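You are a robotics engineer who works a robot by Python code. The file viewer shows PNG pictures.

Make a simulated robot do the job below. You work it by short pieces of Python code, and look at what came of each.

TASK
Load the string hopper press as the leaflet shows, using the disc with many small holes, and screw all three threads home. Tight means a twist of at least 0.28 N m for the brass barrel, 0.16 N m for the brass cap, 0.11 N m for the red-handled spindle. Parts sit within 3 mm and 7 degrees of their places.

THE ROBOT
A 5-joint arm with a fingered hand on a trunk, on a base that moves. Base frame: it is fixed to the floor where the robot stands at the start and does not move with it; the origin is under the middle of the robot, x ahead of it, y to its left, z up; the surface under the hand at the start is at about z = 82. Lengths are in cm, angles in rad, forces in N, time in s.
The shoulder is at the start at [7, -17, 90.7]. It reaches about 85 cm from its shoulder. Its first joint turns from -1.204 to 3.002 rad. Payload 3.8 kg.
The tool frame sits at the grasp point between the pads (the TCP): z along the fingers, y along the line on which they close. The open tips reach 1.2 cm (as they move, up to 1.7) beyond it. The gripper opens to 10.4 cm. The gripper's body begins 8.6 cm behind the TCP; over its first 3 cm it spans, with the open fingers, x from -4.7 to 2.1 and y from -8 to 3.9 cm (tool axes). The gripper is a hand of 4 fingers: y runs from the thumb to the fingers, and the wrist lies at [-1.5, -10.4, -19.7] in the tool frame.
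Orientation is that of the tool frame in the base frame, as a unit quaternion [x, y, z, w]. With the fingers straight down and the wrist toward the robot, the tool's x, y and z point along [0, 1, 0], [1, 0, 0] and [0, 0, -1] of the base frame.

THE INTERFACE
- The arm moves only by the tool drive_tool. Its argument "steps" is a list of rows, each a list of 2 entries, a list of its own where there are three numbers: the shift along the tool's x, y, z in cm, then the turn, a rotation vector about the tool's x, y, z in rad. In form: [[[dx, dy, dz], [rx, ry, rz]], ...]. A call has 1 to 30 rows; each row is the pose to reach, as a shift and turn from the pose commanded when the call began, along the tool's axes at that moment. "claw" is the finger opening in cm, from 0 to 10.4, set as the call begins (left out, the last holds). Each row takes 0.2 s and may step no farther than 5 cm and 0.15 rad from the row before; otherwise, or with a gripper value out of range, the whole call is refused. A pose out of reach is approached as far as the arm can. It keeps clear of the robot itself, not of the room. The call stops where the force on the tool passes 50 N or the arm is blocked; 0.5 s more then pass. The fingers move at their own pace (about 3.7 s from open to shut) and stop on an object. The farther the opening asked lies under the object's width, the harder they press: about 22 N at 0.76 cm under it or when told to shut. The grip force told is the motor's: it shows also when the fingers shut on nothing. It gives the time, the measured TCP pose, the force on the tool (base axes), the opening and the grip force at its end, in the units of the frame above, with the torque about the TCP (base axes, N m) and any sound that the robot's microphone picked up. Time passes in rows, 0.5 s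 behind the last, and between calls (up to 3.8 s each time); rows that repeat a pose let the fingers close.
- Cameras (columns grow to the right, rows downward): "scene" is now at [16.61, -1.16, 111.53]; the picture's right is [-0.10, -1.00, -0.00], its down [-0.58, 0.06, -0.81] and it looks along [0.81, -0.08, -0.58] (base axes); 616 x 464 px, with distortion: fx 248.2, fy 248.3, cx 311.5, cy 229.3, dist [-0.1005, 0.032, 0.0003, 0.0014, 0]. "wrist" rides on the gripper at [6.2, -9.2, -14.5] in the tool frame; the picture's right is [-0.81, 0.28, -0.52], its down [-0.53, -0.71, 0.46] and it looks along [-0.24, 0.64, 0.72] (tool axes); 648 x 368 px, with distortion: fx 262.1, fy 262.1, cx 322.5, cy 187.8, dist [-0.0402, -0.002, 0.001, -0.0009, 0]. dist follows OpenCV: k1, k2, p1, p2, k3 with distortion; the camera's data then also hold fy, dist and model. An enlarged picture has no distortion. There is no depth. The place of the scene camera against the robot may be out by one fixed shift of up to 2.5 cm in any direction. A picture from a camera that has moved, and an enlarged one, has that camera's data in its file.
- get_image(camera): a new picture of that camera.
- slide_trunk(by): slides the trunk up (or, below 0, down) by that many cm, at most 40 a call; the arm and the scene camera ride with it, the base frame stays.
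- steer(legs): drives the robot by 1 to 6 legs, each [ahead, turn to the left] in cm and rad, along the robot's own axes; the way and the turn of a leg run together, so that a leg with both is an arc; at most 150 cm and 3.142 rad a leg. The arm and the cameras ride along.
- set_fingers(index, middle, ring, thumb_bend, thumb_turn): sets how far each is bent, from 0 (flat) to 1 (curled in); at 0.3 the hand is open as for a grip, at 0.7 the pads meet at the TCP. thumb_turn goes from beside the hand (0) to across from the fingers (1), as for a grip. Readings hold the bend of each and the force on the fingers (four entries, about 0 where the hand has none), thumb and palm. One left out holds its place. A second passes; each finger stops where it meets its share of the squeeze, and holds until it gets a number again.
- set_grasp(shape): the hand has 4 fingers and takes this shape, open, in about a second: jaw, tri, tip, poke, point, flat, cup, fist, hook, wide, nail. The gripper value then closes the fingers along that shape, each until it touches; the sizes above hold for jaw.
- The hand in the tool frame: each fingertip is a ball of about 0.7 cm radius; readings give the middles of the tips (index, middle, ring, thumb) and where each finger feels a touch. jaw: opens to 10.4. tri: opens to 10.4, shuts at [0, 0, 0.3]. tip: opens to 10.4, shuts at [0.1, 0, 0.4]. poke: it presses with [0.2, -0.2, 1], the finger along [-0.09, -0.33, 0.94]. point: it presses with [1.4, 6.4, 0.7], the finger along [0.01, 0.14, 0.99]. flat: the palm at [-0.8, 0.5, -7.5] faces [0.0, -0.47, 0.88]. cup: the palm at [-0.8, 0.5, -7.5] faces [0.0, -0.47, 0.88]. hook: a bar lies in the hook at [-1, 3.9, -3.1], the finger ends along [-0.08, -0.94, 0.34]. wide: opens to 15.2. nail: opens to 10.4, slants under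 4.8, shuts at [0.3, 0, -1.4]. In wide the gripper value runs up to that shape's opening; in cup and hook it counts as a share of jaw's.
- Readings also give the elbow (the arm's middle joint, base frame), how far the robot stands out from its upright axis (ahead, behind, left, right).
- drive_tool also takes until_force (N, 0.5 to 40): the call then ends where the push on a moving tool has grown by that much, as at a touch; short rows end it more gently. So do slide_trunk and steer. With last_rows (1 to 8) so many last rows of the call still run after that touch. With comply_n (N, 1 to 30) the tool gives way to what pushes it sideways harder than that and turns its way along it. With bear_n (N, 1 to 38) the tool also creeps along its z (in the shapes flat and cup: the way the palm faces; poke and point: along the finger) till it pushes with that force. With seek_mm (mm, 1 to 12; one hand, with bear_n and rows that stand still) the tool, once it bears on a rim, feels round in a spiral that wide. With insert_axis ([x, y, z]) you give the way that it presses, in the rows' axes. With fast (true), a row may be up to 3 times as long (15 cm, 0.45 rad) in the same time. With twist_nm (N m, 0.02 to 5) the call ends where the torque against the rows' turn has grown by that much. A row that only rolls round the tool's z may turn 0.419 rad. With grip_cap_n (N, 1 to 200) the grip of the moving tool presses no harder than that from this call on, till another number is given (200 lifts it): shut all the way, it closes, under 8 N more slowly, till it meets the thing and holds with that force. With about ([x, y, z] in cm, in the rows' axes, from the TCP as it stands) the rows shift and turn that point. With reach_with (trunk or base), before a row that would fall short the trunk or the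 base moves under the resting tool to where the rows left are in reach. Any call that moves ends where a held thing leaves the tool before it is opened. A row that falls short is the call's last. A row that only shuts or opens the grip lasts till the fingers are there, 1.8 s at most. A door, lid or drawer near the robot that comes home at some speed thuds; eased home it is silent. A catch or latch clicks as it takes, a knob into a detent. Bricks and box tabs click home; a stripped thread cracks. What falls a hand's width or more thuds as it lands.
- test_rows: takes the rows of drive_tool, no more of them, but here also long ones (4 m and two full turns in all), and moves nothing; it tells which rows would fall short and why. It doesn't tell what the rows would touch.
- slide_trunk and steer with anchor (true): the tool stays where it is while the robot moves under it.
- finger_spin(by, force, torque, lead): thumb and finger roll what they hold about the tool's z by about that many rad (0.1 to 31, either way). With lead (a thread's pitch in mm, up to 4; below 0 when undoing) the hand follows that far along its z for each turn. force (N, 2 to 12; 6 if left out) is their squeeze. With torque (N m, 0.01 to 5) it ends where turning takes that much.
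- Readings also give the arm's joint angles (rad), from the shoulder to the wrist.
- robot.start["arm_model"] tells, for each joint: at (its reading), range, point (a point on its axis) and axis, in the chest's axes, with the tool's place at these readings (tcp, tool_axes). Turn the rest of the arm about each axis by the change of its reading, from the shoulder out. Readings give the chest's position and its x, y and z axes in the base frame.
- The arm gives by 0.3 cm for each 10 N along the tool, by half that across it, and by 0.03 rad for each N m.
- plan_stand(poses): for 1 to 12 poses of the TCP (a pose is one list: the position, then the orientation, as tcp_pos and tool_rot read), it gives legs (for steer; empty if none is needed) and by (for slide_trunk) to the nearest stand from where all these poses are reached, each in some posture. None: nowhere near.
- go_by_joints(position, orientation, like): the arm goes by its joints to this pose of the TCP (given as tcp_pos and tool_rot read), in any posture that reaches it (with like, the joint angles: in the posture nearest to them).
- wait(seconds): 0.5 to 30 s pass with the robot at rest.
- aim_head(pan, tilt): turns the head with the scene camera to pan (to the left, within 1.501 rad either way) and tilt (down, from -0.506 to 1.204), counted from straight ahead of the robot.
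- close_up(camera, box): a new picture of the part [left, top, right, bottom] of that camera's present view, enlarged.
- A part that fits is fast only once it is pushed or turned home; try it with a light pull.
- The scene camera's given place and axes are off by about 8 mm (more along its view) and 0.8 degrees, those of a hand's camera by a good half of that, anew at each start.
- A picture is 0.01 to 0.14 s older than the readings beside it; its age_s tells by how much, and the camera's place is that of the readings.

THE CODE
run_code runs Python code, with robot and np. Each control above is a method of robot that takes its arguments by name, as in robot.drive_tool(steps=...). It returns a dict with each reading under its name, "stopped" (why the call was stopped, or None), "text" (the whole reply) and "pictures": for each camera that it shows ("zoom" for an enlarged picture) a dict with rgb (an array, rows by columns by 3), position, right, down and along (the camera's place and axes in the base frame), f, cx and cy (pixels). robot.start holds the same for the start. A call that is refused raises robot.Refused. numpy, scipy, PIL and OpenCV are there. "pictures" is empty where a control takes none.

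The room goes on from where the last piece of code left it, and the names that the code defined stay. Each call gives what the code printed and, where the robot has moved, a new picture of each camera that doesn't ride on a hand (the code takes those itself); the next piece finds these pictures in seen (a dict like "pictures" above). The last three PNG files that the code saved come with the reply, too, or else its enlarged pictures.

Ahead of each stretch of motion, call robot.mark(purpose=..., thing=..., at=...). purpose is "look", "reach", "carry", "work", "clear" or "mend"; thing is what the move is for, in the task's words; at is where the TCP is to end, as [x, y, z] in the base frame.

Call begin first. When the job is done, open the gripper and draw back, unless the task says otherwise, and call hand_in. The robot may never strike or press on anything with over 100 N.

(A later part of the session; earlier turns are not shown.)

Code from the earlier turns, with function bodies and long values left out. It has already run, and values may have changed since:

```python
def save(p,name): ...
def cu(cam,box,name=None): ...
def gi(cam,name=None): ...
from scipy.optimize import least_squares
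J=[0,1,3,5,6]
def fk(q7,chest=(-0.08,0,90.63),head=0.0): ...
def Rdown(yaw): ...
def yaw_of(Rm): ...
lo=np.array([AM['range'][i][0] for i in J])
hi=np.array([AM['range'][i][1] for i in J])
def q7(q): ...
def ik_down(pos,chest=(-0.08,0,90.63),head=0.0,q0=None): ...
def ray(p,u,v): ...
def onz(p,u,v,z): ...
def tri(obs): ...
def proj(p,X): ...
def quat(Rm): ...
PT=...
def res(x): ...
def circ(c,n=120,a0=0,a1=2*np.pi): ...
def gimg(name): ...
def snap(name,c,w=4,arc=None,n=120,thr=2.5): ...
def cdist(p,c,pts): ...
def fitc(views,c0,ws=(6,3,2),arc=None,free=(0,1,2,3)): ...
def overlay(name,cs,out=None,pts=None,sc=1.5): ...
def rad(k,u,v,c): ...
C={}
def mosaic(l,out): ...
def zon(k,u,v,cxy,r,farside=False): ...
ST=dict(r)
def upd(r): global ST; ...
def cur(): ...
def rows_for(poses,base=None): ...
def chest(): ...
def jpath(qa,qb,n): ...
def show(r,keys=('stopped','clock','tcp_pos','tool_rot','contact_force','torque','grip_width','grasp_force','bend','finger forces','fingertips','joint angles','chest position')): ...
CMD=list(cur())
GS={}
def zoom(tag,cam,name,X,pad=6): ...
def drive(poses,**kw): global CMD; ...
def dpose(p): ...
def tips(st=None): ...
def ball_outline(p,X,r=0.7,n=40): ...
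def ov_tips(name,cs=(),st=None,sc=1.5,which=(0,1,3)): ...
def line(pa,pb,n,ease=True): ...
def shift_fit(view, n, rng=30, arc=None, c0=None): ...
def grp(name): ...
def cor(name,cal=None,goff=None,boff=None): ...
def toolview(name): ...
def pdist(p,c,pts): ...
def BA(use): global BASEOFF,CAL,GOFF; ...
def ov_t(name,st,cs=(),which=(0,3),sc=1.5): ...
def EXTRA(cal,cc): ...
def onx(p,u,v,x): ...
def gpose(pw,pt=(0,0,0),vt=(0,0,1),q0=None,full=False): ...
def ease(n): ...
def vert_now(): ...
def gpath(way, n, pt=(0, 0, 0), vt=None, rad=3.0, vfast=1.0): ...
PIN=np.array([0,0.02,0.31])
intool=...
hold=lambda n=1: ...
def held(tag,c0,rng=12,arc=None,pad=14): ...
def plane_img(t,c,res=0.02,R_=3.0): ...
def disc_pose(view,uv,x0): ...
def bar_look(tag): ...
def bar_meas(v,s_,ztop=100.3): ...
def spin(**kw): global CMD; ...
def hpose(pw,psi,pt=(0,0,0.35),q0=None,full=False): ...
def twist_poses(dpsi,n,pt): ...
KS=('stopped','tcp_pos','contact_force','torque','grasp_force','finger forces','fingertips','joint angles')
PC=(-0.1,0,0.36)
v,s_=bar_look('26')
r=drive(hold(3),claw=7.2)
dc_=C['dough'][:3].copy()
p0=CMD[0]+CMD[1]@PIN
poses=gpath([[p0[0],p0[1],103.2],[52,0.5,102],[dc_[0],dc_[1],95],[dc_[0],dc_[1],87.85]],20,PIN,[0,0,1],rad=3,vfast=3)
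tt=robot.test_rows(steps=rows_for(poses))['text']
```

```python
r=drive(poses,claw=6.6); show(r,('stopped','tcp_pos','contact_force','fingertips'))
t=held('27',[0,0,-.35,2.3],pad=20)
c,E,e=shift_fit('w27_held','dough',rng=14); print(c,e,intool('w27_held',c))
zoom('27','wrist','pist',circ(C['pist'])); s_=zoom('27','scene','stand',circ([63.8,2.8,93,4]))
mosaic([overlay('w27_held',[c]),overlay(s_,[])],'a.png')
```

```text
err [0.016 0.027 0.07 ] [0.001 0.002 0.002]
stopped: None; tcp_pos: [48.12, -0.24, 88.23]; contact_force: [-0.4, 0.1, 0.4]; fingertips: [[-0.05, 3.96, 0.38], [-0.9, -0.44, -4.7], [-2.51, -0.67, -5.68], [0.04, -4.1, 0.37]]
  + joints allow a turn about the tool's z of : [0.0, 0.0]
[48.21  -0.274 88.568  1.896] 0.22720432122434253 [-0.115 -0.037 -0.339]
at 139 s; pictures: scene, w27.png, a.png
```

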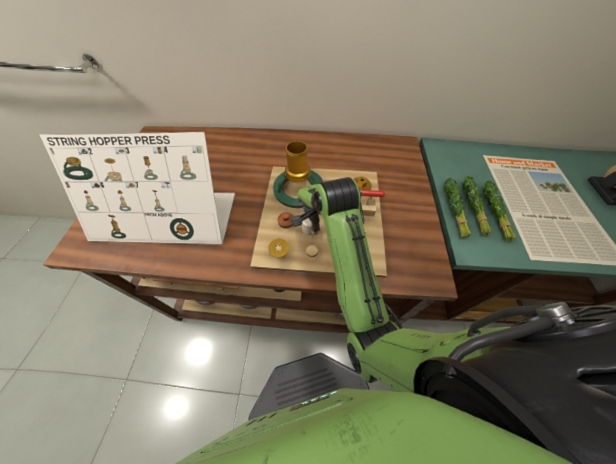

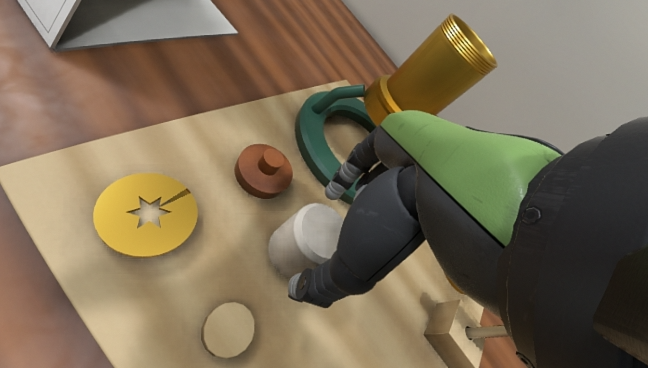

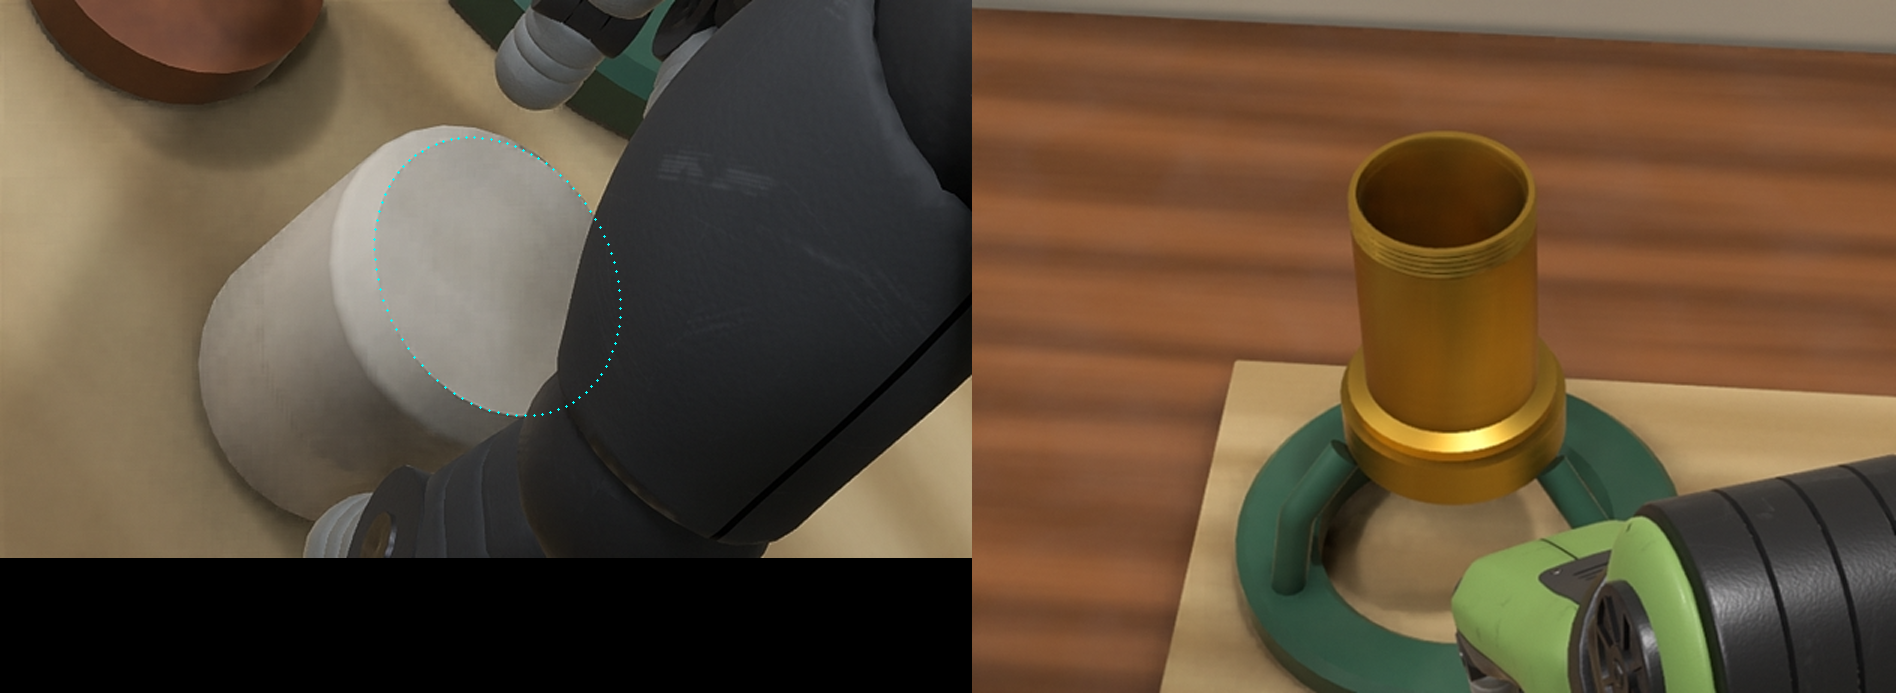

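```python
pz=(CMD[0]+CMD[1]@[-0.11,-0.1,0.05],CMD[1].copy())
r=drive([pz]*7,claw=3.4,grip_cap_n=6); show(r,KS)
RW=np.array([63.88,2.70,91.5]); ZB=99.53
if min(r['finger forces'][0],r['finger forces'][4])>3:
    DB=np.array([0,0.08,4.88])
    poses=gpath([[48.6,-0.2,92],[54,0.9,102],[RW[0]-.6,RW[1]-.1,102],[RW[0],RW[1],100.4]],20,DB,[0,0,1],rad=4)
    tt=robot.test_rows(steps=rows_for(poses))['text']; print(tt)
    if tt.startswith('every'):
        robot.mark(purpose='carry',thing='dough',at=[63.9,2.7,100.8])
        r=drive(poses); show(r,KS)
        GS['28']=ST; gi('wrist','w28')
        v=zoom('28','wrist','held',np.vstack([circ([RW[0],RW[1],ZB,3]),circ([RW[0],RW[1],105.6,2.3])]),pad=8); s_=zoom('28','scene','stand',circ([63.8,2.8,99,4]))
        mosaic([overlay(v,[[RW[0],RW[1],ZB,2.63]]),overlay(s_,[[RW[0],RW[1],ZB,2.63]])],'a.png')
```

```text
err [-0.152  0.214 -0.014] [0.001 0.001 0.001]
stopped: None; tcp_pos: [47.9, -0.18, 88.12]; contact_force: [0.4, -0.3, 0.5]; torque: [-0.02, 0.0, 0.01]; grasp_force: 6.1; finger forces: [5.0, 0.1, 0.1, 0.0, 5.1, 0.0]; fingertips: [[0.02, 2.57, 0.34], [-0.93, -0.36, -5.69], [-2.45, -0.61, -6.53], [-0.06, -3.09, 0.27]]; joint angles: [0.176, -0.054, 0.0, 1.974, 0.0, -1.51, -0.086]
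  + mean force : [0.12, -0.04, 0.02]
  + touch : [[-0.01, 2.09, 0.32], None, None, [0.07, -2.53, 0.3]]
  + joints allow a turn about the tool's z of : [0.0, 0.0]
every row is in reach
fingertips at the last pose, as now bent (base frame): [[66.4, 3.4, 104.8], [63.9, 1.7, 110.9], [64.0, 0.1, 111.7], [61.0, 1.8, 104.9]]
err [ 0.027  0.003 -0.05 ] [ 0.002  0.006 -0.002]
stopped: None; tcp_pos: [63.83, 2.68, 105.23]; contact_force: [-0.3, 0.0, -1.5]; torque: [-0.01, 0.0, -0.02]; grasp_force: 6.6; finger forces: [5.1, 0.0, 0.1, 0.0, 5.1, 0.0]; fingertips: [[0.02, 2.57, 0.34], [-0.94, -0.24, -5.89], [-2.53, -0.4, -6.61], [-0.06, -3.09, 0.27]]; joint angles: [0.852, -0.017, 0.0, 1.48, 0.0, -1.691, -0.014]
  + touch : [[-0.02, 2.04, 0.46], None, None, [0.06, -2.54, 0.25]]
  + joints allow a turn about the tool's z of : [0.0, 0.0]
at 145 s; pictures: scene, w28.png, a.png
```

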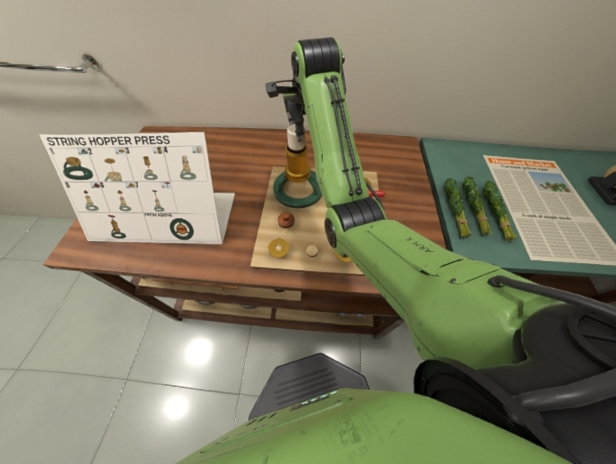

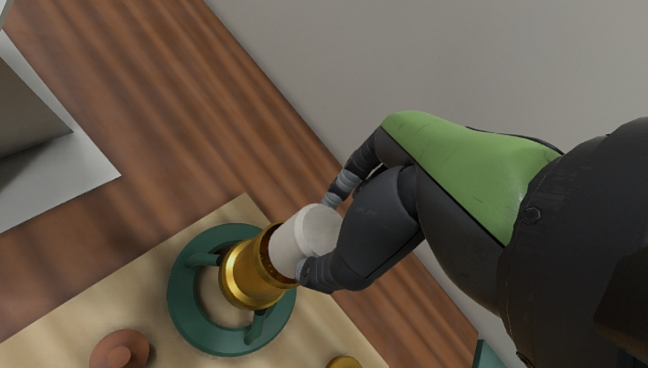

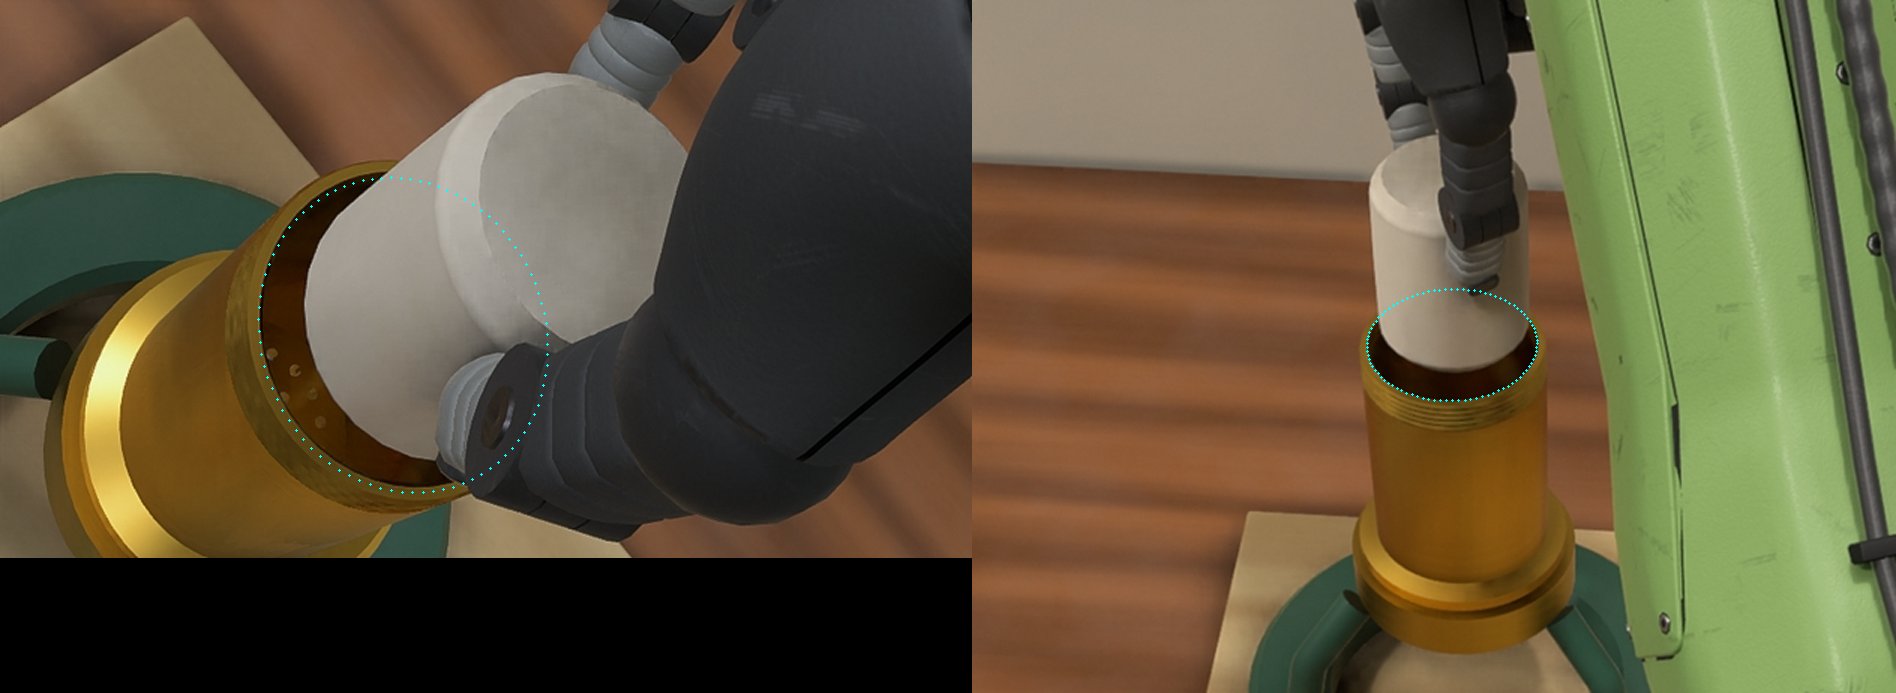

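```python
b,E,e=fitc([v],[RW[0],RW[1],ZB,2.63],ws=(5,3,2),arc=(-1.8,0.8),free=(0,1)); bt=intool(v,b); print(b,e,bt)
t=toolview(v)
d1,E,e=fitc([t],[0,-0.15,-0.4,1.896],ws=(8,4,2),free=(0,1,2)); print(d1,e)
ref,E,e=fitc(['t27_held'],[-0.115,-0.037,4.6,2.25],ws=(8,4,2),arc=(-1.2,0.7),free=(2,3)); print(ref,e)
d2,E,e=fitc([t],[d1[0],d1[1],ref[2]+0.339+d1[2],ref[3]],ws=(8,4,2),arc=(-1.2,0.7),free=(0,1)); print(d2,e)
overlay(t,[d1,d2,np.r_[bt,2.63]],'a.png');
```

```text
[63.955  2.759 99.53   2.63 ] 0.2368997362415215 [-0.057  0.12   5.636]
[-0.14  -0.067 -0.388  1.896] 0.20203481083932306
[-0.115 -0.037  4.607  2.266] 0.23371054676959818
[-0.101 -0.062  4.558  2.266] 0.2454539535043954
at 145 s; pictures: a.png
```

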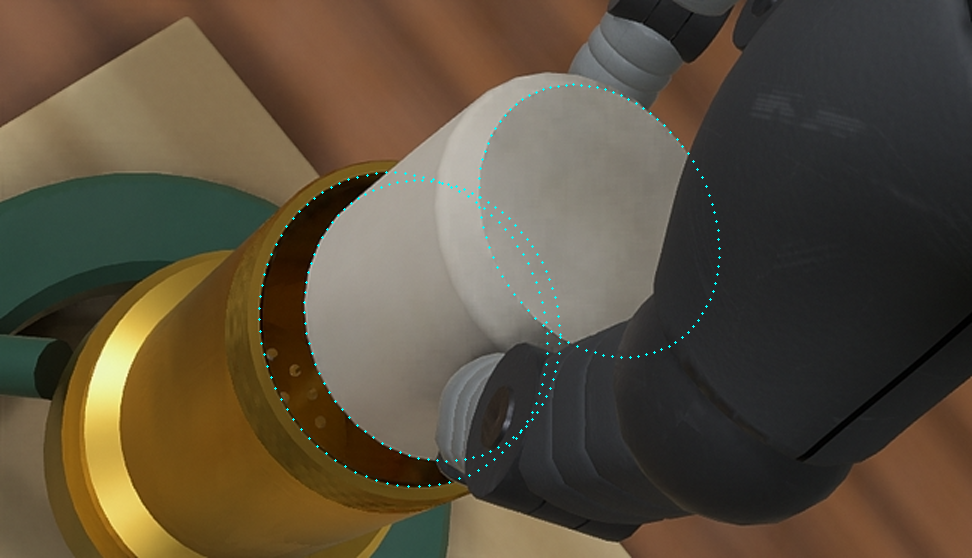

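```python
bw=CMD[0]+CMD[1]@bt; print(bw); DB=np.array([-0.11,-0.06,4.9])
poses=gpath([[bw[0],bw[1],99.9],[bw[0],bw[1],95.85]],10,DB,[0,0,1],rad=0.3)
r=drive(poses,until_force=2.5); show(r,KS)
if r['tcp_pos'][2]<101.2:
    robot.mark(purpose='clear',thing='dough',at=[63.9,2.7,100.8])
    r=drive(hold(3),claw=5.8); show(r,KS)
v,s_=bar_look('29')
```

```text
[63.93   2.662 99.626]
err [ 0.124 -0.105 -0.   ] [ 0.002  0.003 -0.004]
stopped: None; tcp_pos: [64.08, 2.68, 100.75]; contact_force: [1.1, 0.6, -0.3]; torque: [0.01, -0.07, -0.02]; grasp_force: 6.6; finger forces: [6.2, 0.1, 0.0, 0.0, 5.3, 0.1]; fingertips: [[0.02, 2.57, 0.34], [-0.94, -0.24, -5.89], [-2.53, -0.4, -6.61], [-0.06, -3.09, 0.27]]; joint angles: [0.78, -0.017, 0.0, 1.443, 0.0, -1.581, -0.016]
  + touch : [[0.07, 2.22, 0.47], None, None, [0.13, -2.49, 0.3]]
  + joints allow a turn about the tool's z of : [0.0, 0.0]
err [ 0.08  -0.068 -0.04 ] [ 0.001  0.005 -0.002]
stopped: None; tcp_pos: [64.08, 2.68, 100.71]; contact_force: [-0.3, 0.5, 0.1]; torque: [0.0, -0.03, -0.02]; grasp_force: 0.1; finger forces: [0.1, 0.0, 0.0, 0.0, 0.0, 0.0]; fingertips: [[0.0, 3.64, 0.35], [-0.92, -0.44, -4.7], [-2.53, -0.69, -5.53], [-0.02, -3.69, 0.27]]; joint angles: [0.78, -0.017, 0.0, 1.443, 0.0, -1.581, -0.016]
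  + mean force : [-0.15, 0.07, 0.27]
  + joints allow a turn about the tool's z of : [0.0, 0.0]
at 149 s; pictures: scene, w29.png, a.png
```

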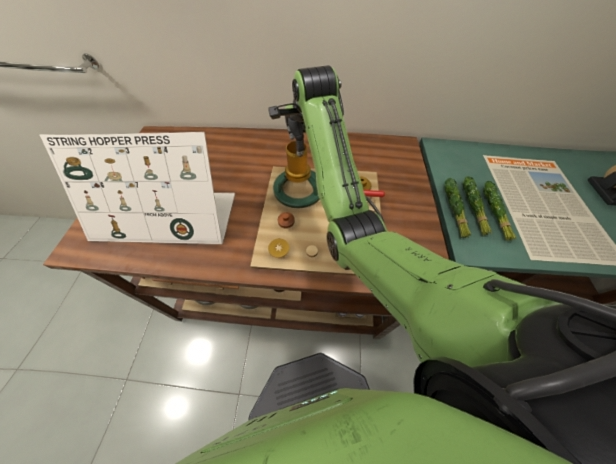

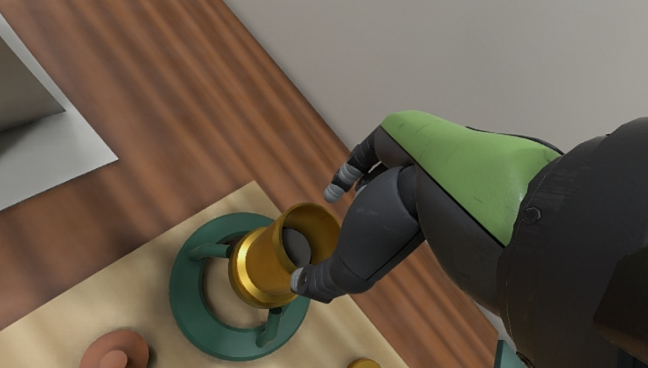

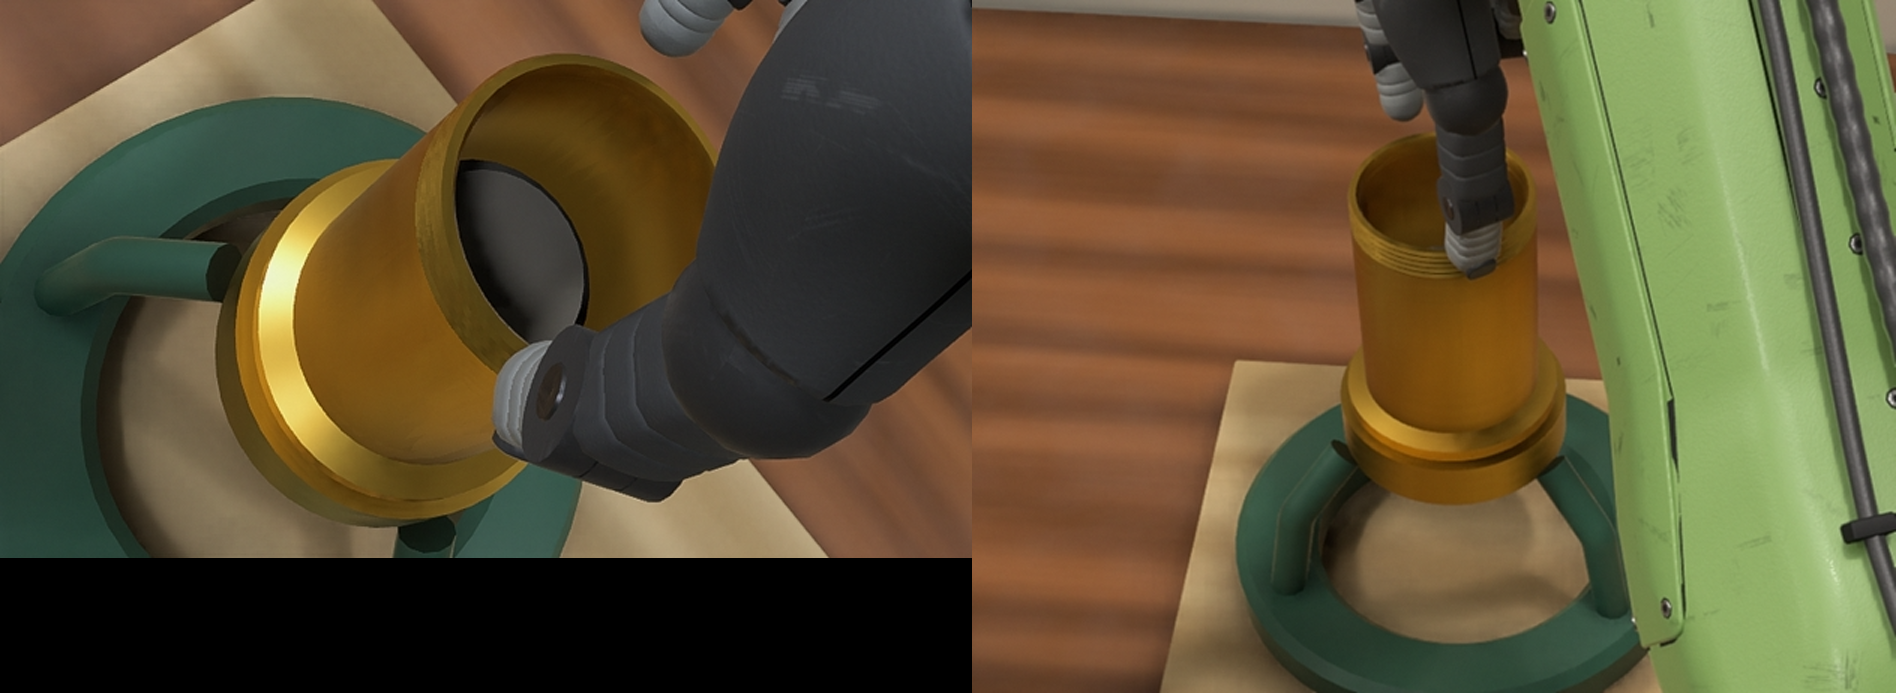

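```python
b,E,e=fitc([v],[RW[0],RW[1],ZB,2.63],ws=(5,3,2),arc=(-2.5,0.8),free=(0,1)); print(b,e)
print(zon(v,362,130,b,1.896,True),zon(v,387,185,b,1.896,True),zon(v,315,112,b,1.896,True))
kc=C['knob'][:3].copy()
robot.mark(purpose='reach',thing='piston',at=[kc[0],kc[1],85.9])
p0=CMD[0]+CMD[1]@PIN
poses=gpath([[p0[0],p0[1],102.6],[53,5.9,101.8],[kc[0],kc[1],95],[kc[0],kc[1],87.3]],18,PIN,[0,0,1],rad=3)
tt=robot.test_rows(steps=rows_for(poses))['text']; print(tt)
if tt.startswith('every'):
    r=drive(poses,claw=3.4); show(r,('stopped','tcp_pos','contact_force','fingertips'))
    t=held('30',[0,0,2.3,2.6],pad=20)
    c,E,e=shift_fit('w30_held','knob',rng=14); kt=intool('w30_held',c); print(c,e,kt)
    c2,E,e=fitc(['w30_held'],[c[0],c[1],c[2]-1.6,2.466],free=(0,1,2)); print(c2,e,intool('w30_held',c2))
    overlay('w30_held',[c,c2],'a.png')
```

```text
[63.96   2.752 99.53   2.63 ] 0.25340036977862795
95.68149662602113 95.40163409225963 96.64302648826526
every row is in reach
fingertips at the last pose, as now bent (base frame): [[54.2, 8.3, 87.1], [51.2, 5.6, 92.2], [51.7, 4.0, 93.0], [47.9, 4.7, 87.2]]
err [ 0.186 -0.028 -0.05 ] [-0.001 -0.002  0.002]
stopped: None; tcp_pos: [51.22, 6.51, 87.56]; contact_force: [-0.5, 0.4, 0.0]; fingertips: [[0.01, 2.47, 0.43], [-0.92, -0.44, -4.7], [-2.53, -0.69, -5.53], [-0.01, -2.48, 0.33]]
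  + joints allow a turn about the tool's z of : [0.0, 0.0]
[51.021  6.579 86.065  0.901] 0.031952112780652145 [ 0.03  -0.092  1.44 ]
[51.036  6.578 84.436  2.466] 0.2248651485368986 [ 0.022 -0.079  3.069]
at 153 s; pictures: scene, w30.png, a.png
```

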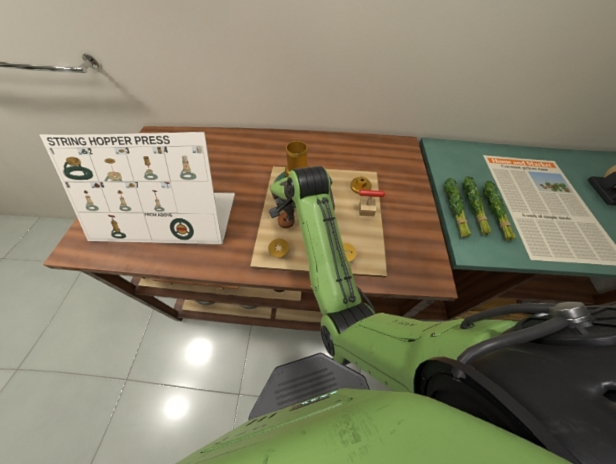

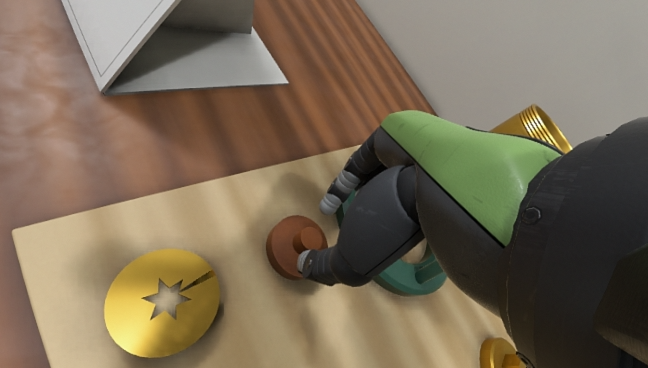

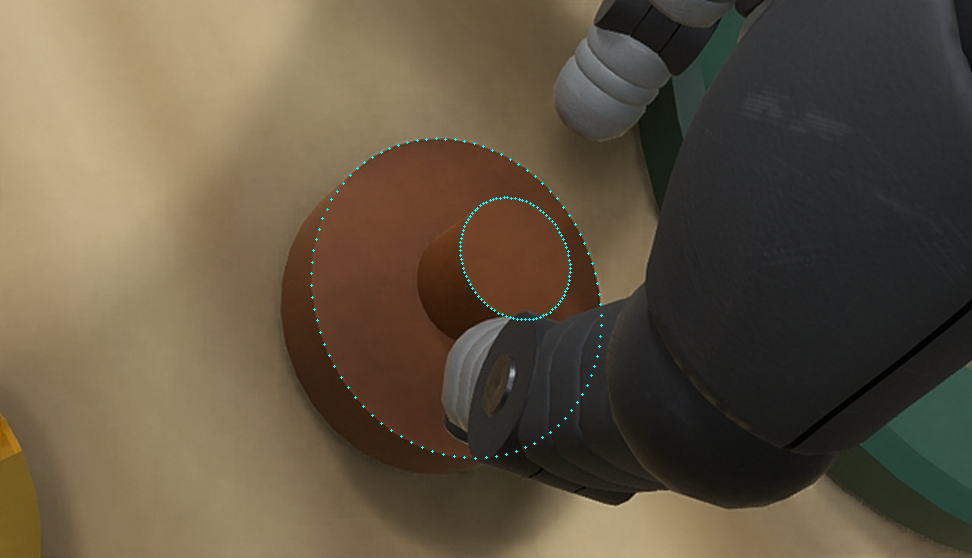

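```python
kw_=CMD[0]+CMD[1]@kt
r=drive(gpath([kw_],3,[0,0.1,-0.15],[0,0,1]),until_force=4)
r=drive(hold(5),claw=1.0,grip_cap_n=7); show(r,KS)
t=held('31',[0,0,1.5,2.6],pad=20)
PT0,E,e=fitc([t],[0,0.1,1.47,2.466],ws=(8,4,2),free=(0,1,2)); print(PT0,e)
if min(r['finger forces'][0],r['finger forces'][4])>3:
    PB=PT0[:3]+[0,0,1.2]
    poses=gpath([[51.0,6.5,92],[54,5.6,102],[RW[0]-.6,RW[1]+.1,101.8],[RW[0]+.04,RW[1],100.2]],20,PB,[0,0,1],rad=4)
    tt=robot.test_rows(steps=rows_for(poses))['text']; print(tt)
    if tt.startswith('every'):
        robot.mark(purpose='carry',thing='piston',at=[63.9,2.7,100.0])
        r=drive(poses); show(r,KS)
        GS['32']=ST; gi('wrist','w32')
        v=zoom('32','wrist','held',np.vstack([circ([RW[0],RW[1],ZB,3]),circ([RW[0],RW[1],102,2.5])]),pad=8); s_=zoom('32','scene','stand',circ([63.8,2.8,99,4])); t=toolview(v)
        b,E,e=fitc([v],[RW[0]+.05,RW[1]+.04,ZB,2.63],ws=(5,3,2),arc=(-1.6,0.8),free=(0,1)); bt=intool(v,b); print(b,e,bt)
        d1,E,e=fitc([t],np.r_[PT0,0,0],ws=(6,3,2),free=(0,1,2,4,5)); print(d1,e,vert_now())
        mosaic([overlay(t,[d1,np.r_[bt,2.63]]),overlay(s_,[b])],'a.png')
```

```text
err [-0.049 -0.007 -0.142] [-0.002  0.001  0.001]
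err [-0.032  0.015 -0.062] [-0.001  0.001  0.   ]
stopped: None; tcp_pos: [50.87, 6.47, 85.89]; contact_force: [-1.2, -0.1, 0.2]; torque: [-0.01, 0.04, -0.03]; grasp_force: 7.0; finger forces: [5.3, 0.0, 0.0, 0.0, 5.2, 0.1]; fingertips: [[0.09, 1.43, 0.23], [-0.8, -0.28, -5.8], [-2.52, -0.66, -6.51], [-0.01, -1.32, 0.22]]; joint angles: [0.284, -0.164, 0.0, 1.724, 0.0, -1.384, -0.264]
  + mean force : [-0.09, 0.04, 0.32]
  + touch : [[0.07, 0.9, 0.32], None, None, [0.02, -0.79, 0.19]]
  + joints allow a turn about the tool's z of : [0.0, 0.0]
[0.006 0.143 1.463 2.466] 0.2422272530711711
every row is in reach
fingertips at the last pose, as now bent (base frame): [[65.1, 3.1, 102.6], [63.7, 1.8, 108.7], [63.8, 0.1, 109.4], [62.4, 2.2, 102.7]]
err [ 0.006 -0.084  0.067] [ 0.  0. -0.]
stopped: None; tcp_pos: [63.79, 2.57, 102.93]; contact_force: [0.8, 0.4, 0.1]; torque: [0.01, 0.02, 0.02]; grasp_force: 6.6; finger forces: [5.2, 0.0, 0.0, 0.0, 5.2, 0.0]; fingertips: [[0.09, 1.43, 0.23], [-0.79, -0.35, -5.9], [-2.51, -0.46, -6.48], [-0.12, -1.33, 0.2]]; joint angles: [0.806, -0.017, 0.0, 1.48, 0.0, -1.639, -0.017]
  + touch : [[0.1, 0.93, 0.29], None, None, [0.01, -0.82, 0.14]]
  + joints allow a turn about the tool's z of : [0.0, 0.0]
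[64.071  2.758 99.53   2.63 ] 0.3024313836464835 [-0.039  0.204  3.362]
[-0.083  0.157  1.481  2.466  0.011 -0.015] 0.2669116811084679 [ 0. -0.  1.]
at 160 s; pictures: scene, w31.png, w32.png, a.png
```

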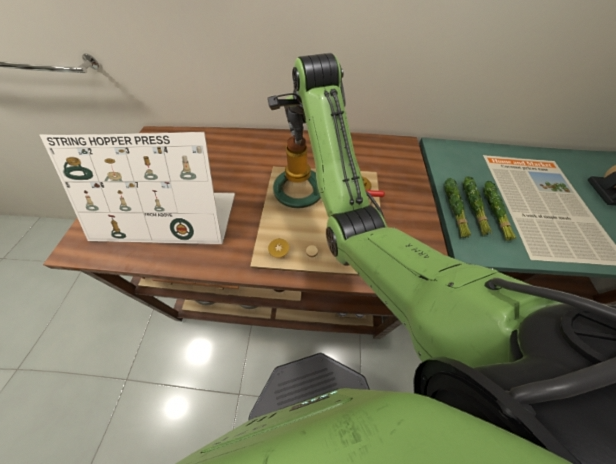

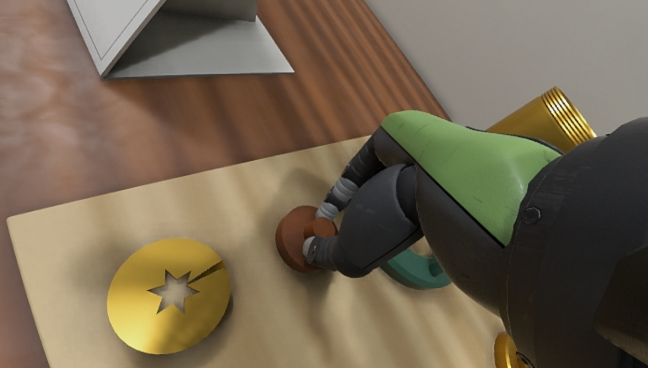

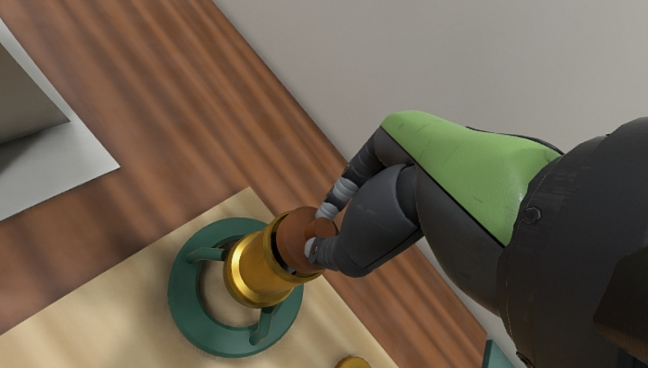

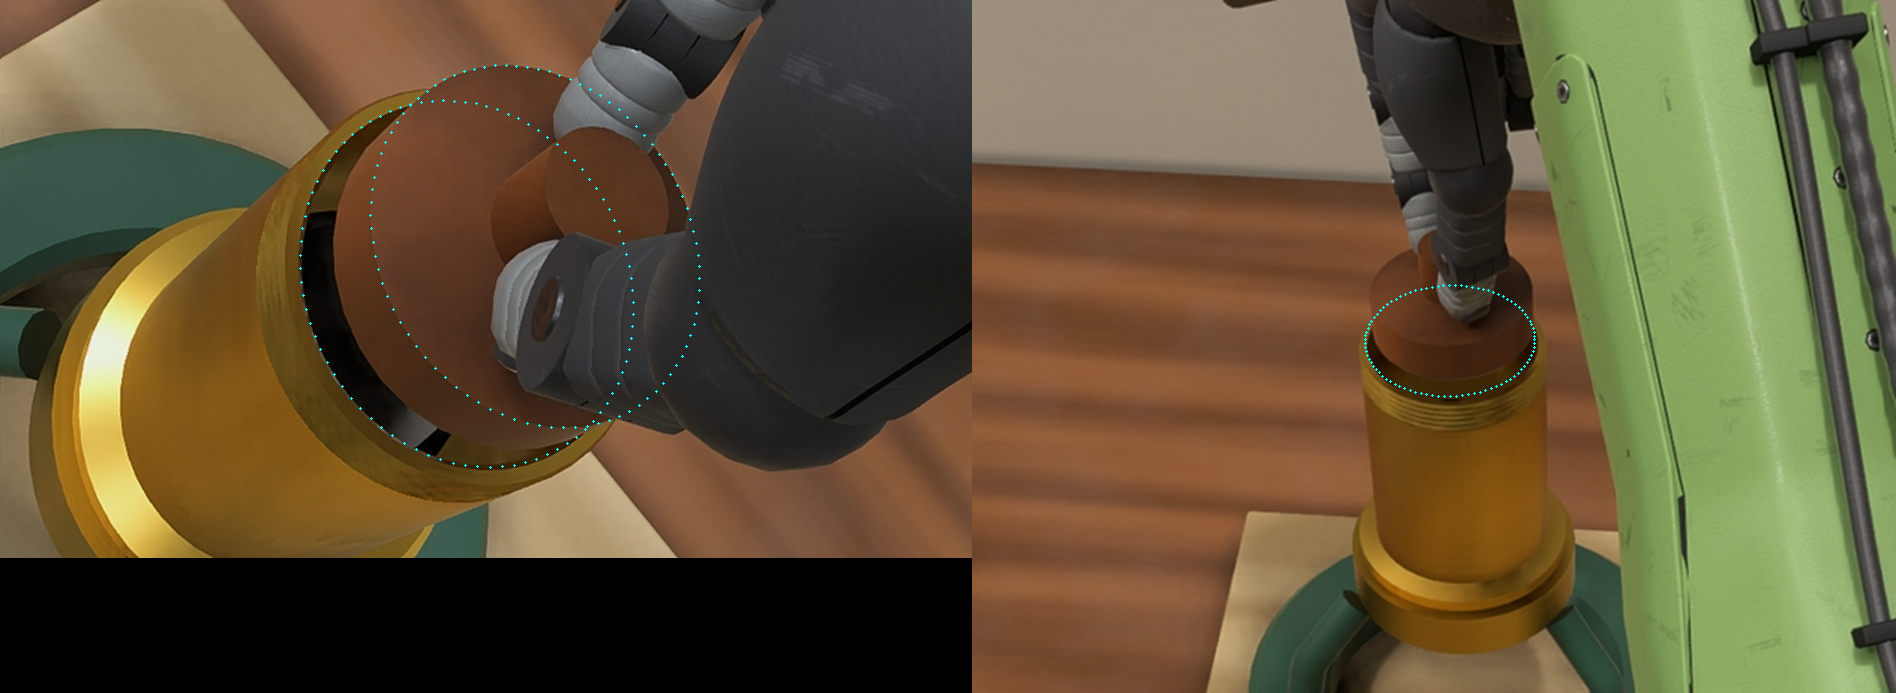

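```python
print('thumb IP',onx(cor(t),365,205,1.0),'index DIP',onx(cor(t),416,14,1.0))
bw=CMD[0]+CMD[1]@bt; print(bw); PB=np.array([-0.10,0.145,2.68])
poses=gpath([[bw[0],bw[1],99.9],[bw[0],bw[1],96.8]],10,PB,[0,0,1],rad=0.2)
r=drive(poses,until_force=3); show(r,KS)
v,s_=bar_look('33')
```

```text
thumb IP [ 1.    -2.669 -2.068] index DIP [ 1.     1.575 -1.405]
[63.993  2.645 99.525]
stopped: stopped in row 5: the force on the tool changed by as much as was asked; the commanded pose now lies on the row's line, as far along as the tool got; tcp_pos: [63.75, 2.63, 101.98]; contact_force: [0.9, 0.5, -0.3]; torque: [0.01, 0.0, 0.02]; grasp_force: 6.8; finger forces: [5.1, 0.0, 0.0, 0.1, 5.1, 0.0]; fingertips: [[0.09, 1.43, 0.23], [-0.79, -0.35, -5.9], [-2.51, -0.46, -6.48], [0.01, -1.43, 0.19]]; joint angles: [0.792, -0.017, 0.0, 1.471, 0.0, -1.616, -0.019]
  + touch : [[0.01, 0.92, 0.27], None, None, [0.0, -0.91, 0.23]]
  + joints allow a turn about the tool's z of : [0.0, 0.0]
  + stopped in row 5 : the force on the tool changed by as much as was asked; the commanded pose now lies on the row's line, as far along as the tool got
at 162 s; pictures: scene, w33.png, a.png
```

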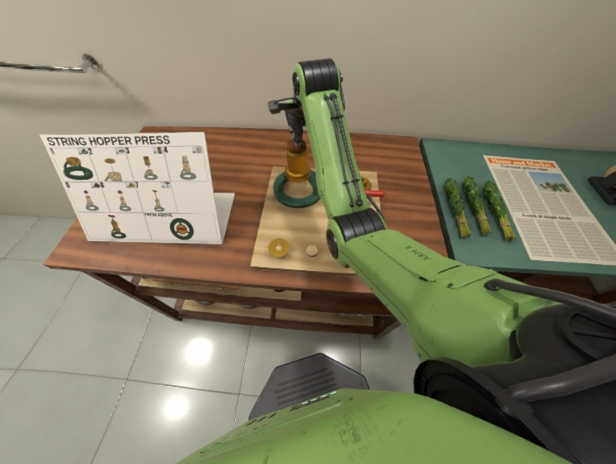

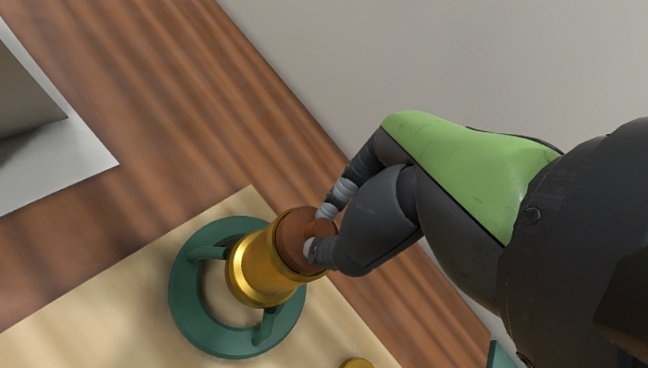

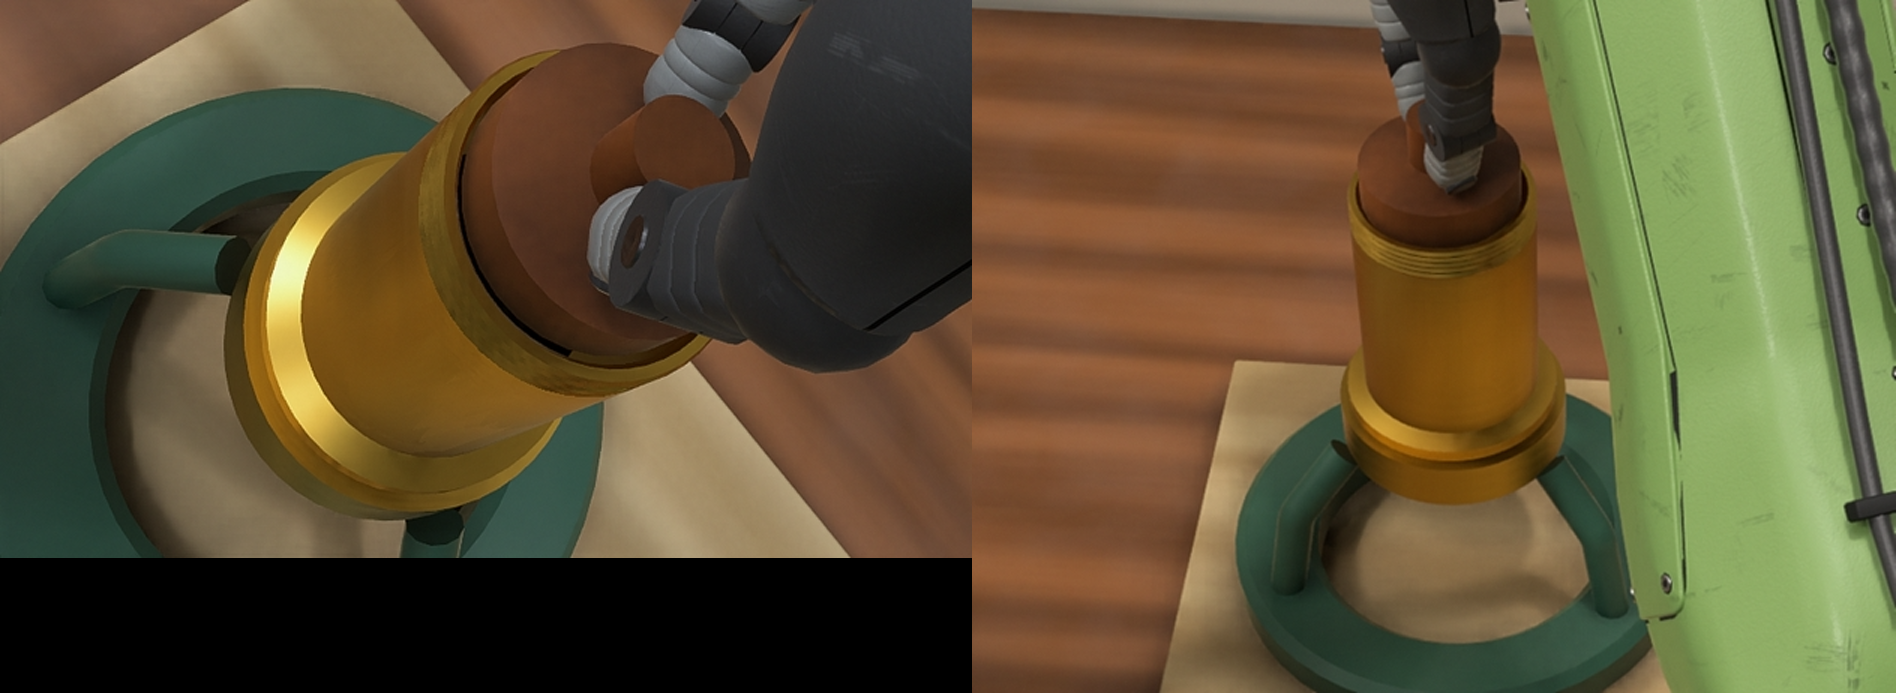

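```python
t=toolview(v)
b,E,e=fitc([v],[RW[0]+.05,RW[1]+.04,ZB,2.63],ws=(5,3,2),arc=(-1.6,1.0),free=(0,1)); bt=intool(v,b); print(b,e,bt)
d1,E,e=fitc([t],d1,ws=(6,3,2),free=(0,1,2,4,5)); print(d1,e,vert_now())
dd=np.clip(bt[:2]-d1[:2]-1.2*np.array([d1[5],-d1[4]]),-.08,.08); print(dd)
p0=CMD[0]+CMD[1]@np.r_[dd*0.7,0]
poses=gpath([[p0[0],p0[1],101.7],[p0[0],p0[1],99.5]],8,(0,0,0),None,rad=0.2)
r=drive(poses,until_force=4.5); show(r,KS)
v,s_=bar_look('34')
```

```text
[64.081  2.693 99.53   2.63 ] 0.2555731707594021 [-0.075  0.15   2.592]
[-0.014  0.093  1.403  2.466  0.005 -0.009] 0.23857889482237954 [ 0.    -0.003  1.   ]
[-0.049  0.062]
err [0.089 0.101 0.2  ] [ 0.002 -0.001  0.001]
stopped: None; tcp_pos: [63.89, 2.71, 99.7]; contact_force: [0.1, 0.4, -0.7]; torque: [0.01, 0.0, -0.01]; grasp_force: 7.3; finger forces: [5.1, 0.0, 0.0, 0.0, 5.1, 0.0]; fingertips: [[0.09, 1.43, 0.23], [-0.79, -0.35, -5.9], [-2.51, -0.46, -6.48], [0.01, -1.43, 0.19]]; joint angles: [0.754, -0.017, 0.0, 1.454, 0.0, -1.559, -0.019]
  + touch : [[0.01, 0.88, 0.35], None, None, [0.03, -0.85, 0.17]]
  + joints allow a turn about the tool's z of : [0.0, 0.0]
at 164 s; pictures: scene, w34.png, a.png
```

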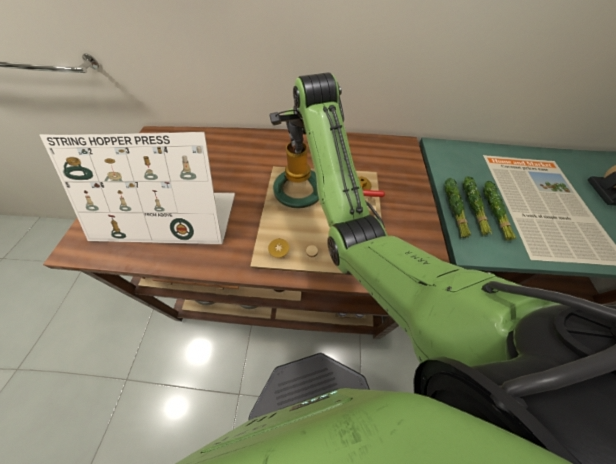

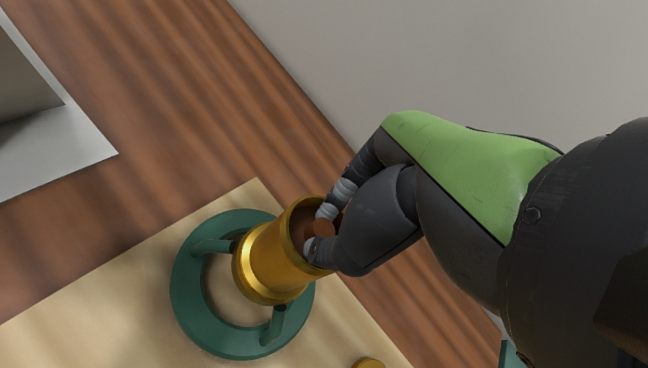

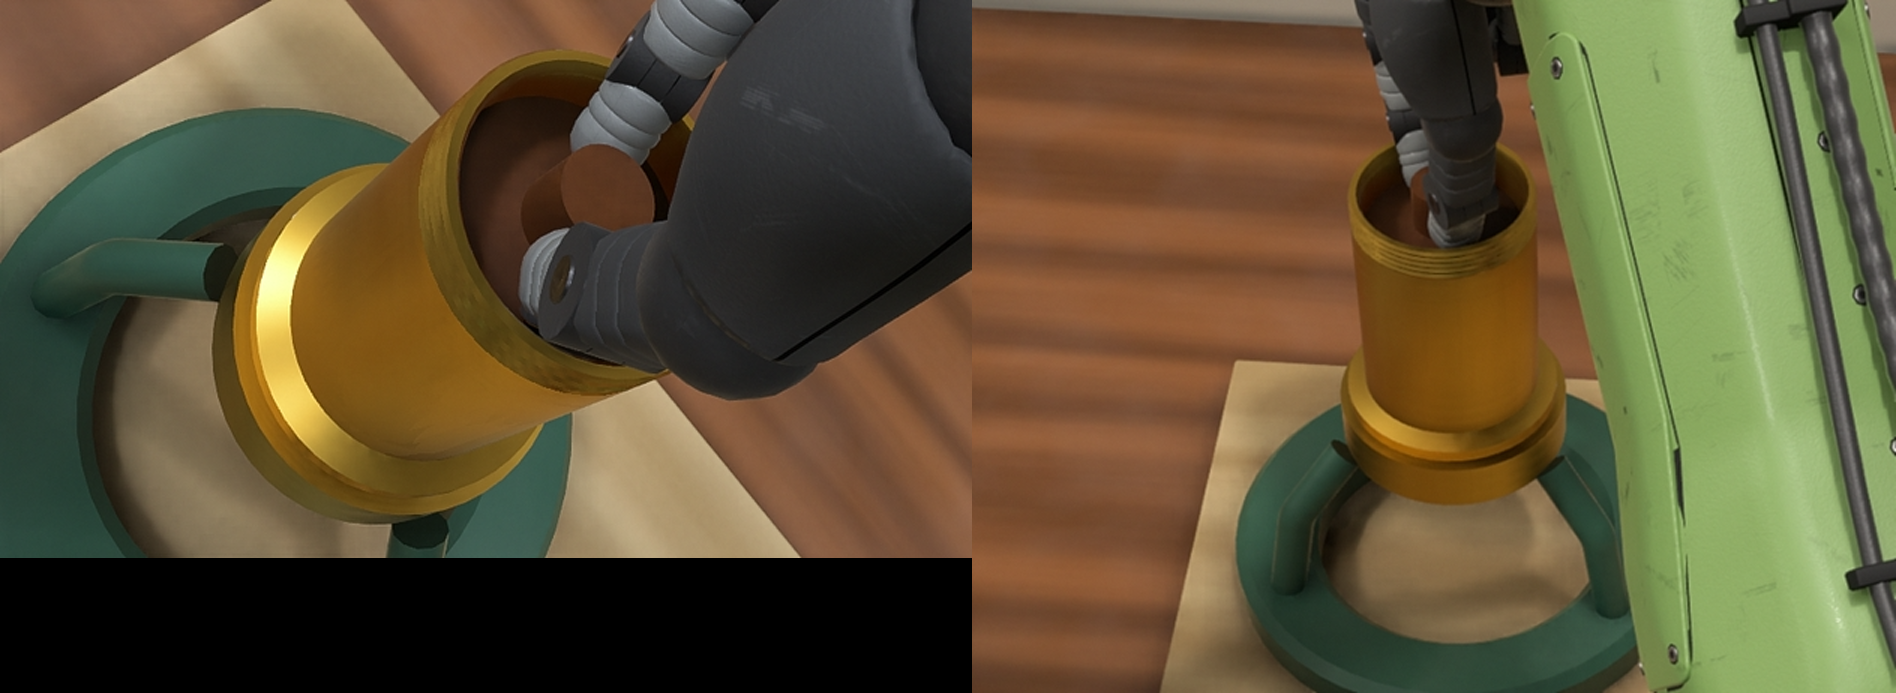

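```python
robot.mark(purpose='clear',thing='piston',at=[63.9,2.7,102])
r=drive(hold(2)+[(CMD[0]+[0,0,dz],CMD[1]) for dz in (0.3,0.9,1.7)],claw=2.0); show(r,KS)
v,s_=bar_look('35')
b,E,e=fitc([v],[RW[0]+.05,RW[1]+.04,ZB,2.63],ws=(5,3,2),arc=(-2.5,1.0),free=(0,1)); print(b,e)
k,E,e=shift_fit(v,None,rng=12,c0=[b[0],b[1],98.6,0.901]); print('knob',k,e)
k2,E,e=fitc([v],[b[0],b[1],k[2],0.901],free=(2,)); print('knob on axis',k2,e)
ch_=tri([(cor(k_),u,v_) for k_,u,v_ in PT['caphole']])[0]; print('cap hole',ch_)
CV=['s3_bar','w3_cap','s2_bar','w12_cap']
c1,E,e=fitc(CV,[ch_[0],ch_[1],ch_[2]-1.75,3.146],ws=(4,2)); print(c1,e)
c2,E,e=fitc(CV,[ch_[0],ch_[1],ch_[2],0.55],ws=(4,2)); print(c2,e)
c3,E,e=fitc(CV,[ch_[0],ch_[1],83.2,3.35],ws=(4,2),arc=(-1.2,1.2),free=(2,3)); print(c3,e)
mosaic([overlay(v,[b,k]),overlay('w12_cap',[c1,c2,c3])],'a.png')
```

```text
err [0.048 0.055 0.24 ] [0.001 0.002 0.   ]
stopped: None; tcp_pos: [63.88, 2.7, 101.51]; contact_force: [-1.2, -0.3, 0.4]; torque: [0.01, 0.01, 0.0]; grasp_force: 0.1; finger forces: [0.0, 0.0, 0.1, 0.1, 0.0, 0.0]; fingertips: [[0.07, 1.62, 0.4], [-0.82, -0.24, -5.16], [-2.5, -0.67, -5.6], [-0.02, -1.83, 0.24]]; joint angles: [0.78, -0.016, 0.0, 1.468, 0.0, -1.599, -0.019]
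  + joints allow a turn about the tool's z of : [0.0, 0.0]
[64.049  2.717 99.53   2.63 ] 0.2659346175553758
knob [63.88   2.773 99.147  0.901] 0.20731513601333718
knob on axis [64.049  2.717 98.884  0.901] 0.5139760928874395
cap hole [ 63.991 -17.415  86.309]
[ 63.98  -17.399  84.547   3.156] 0.2586186561085018
[ 63.986 -17.402  86.321   0.545] 0.2579452709634215
[ 63.991 -17.415  83.093   3.35 ] 0.41529745504412274
at 166 s; pictures: scene, w35.png, a.png
```

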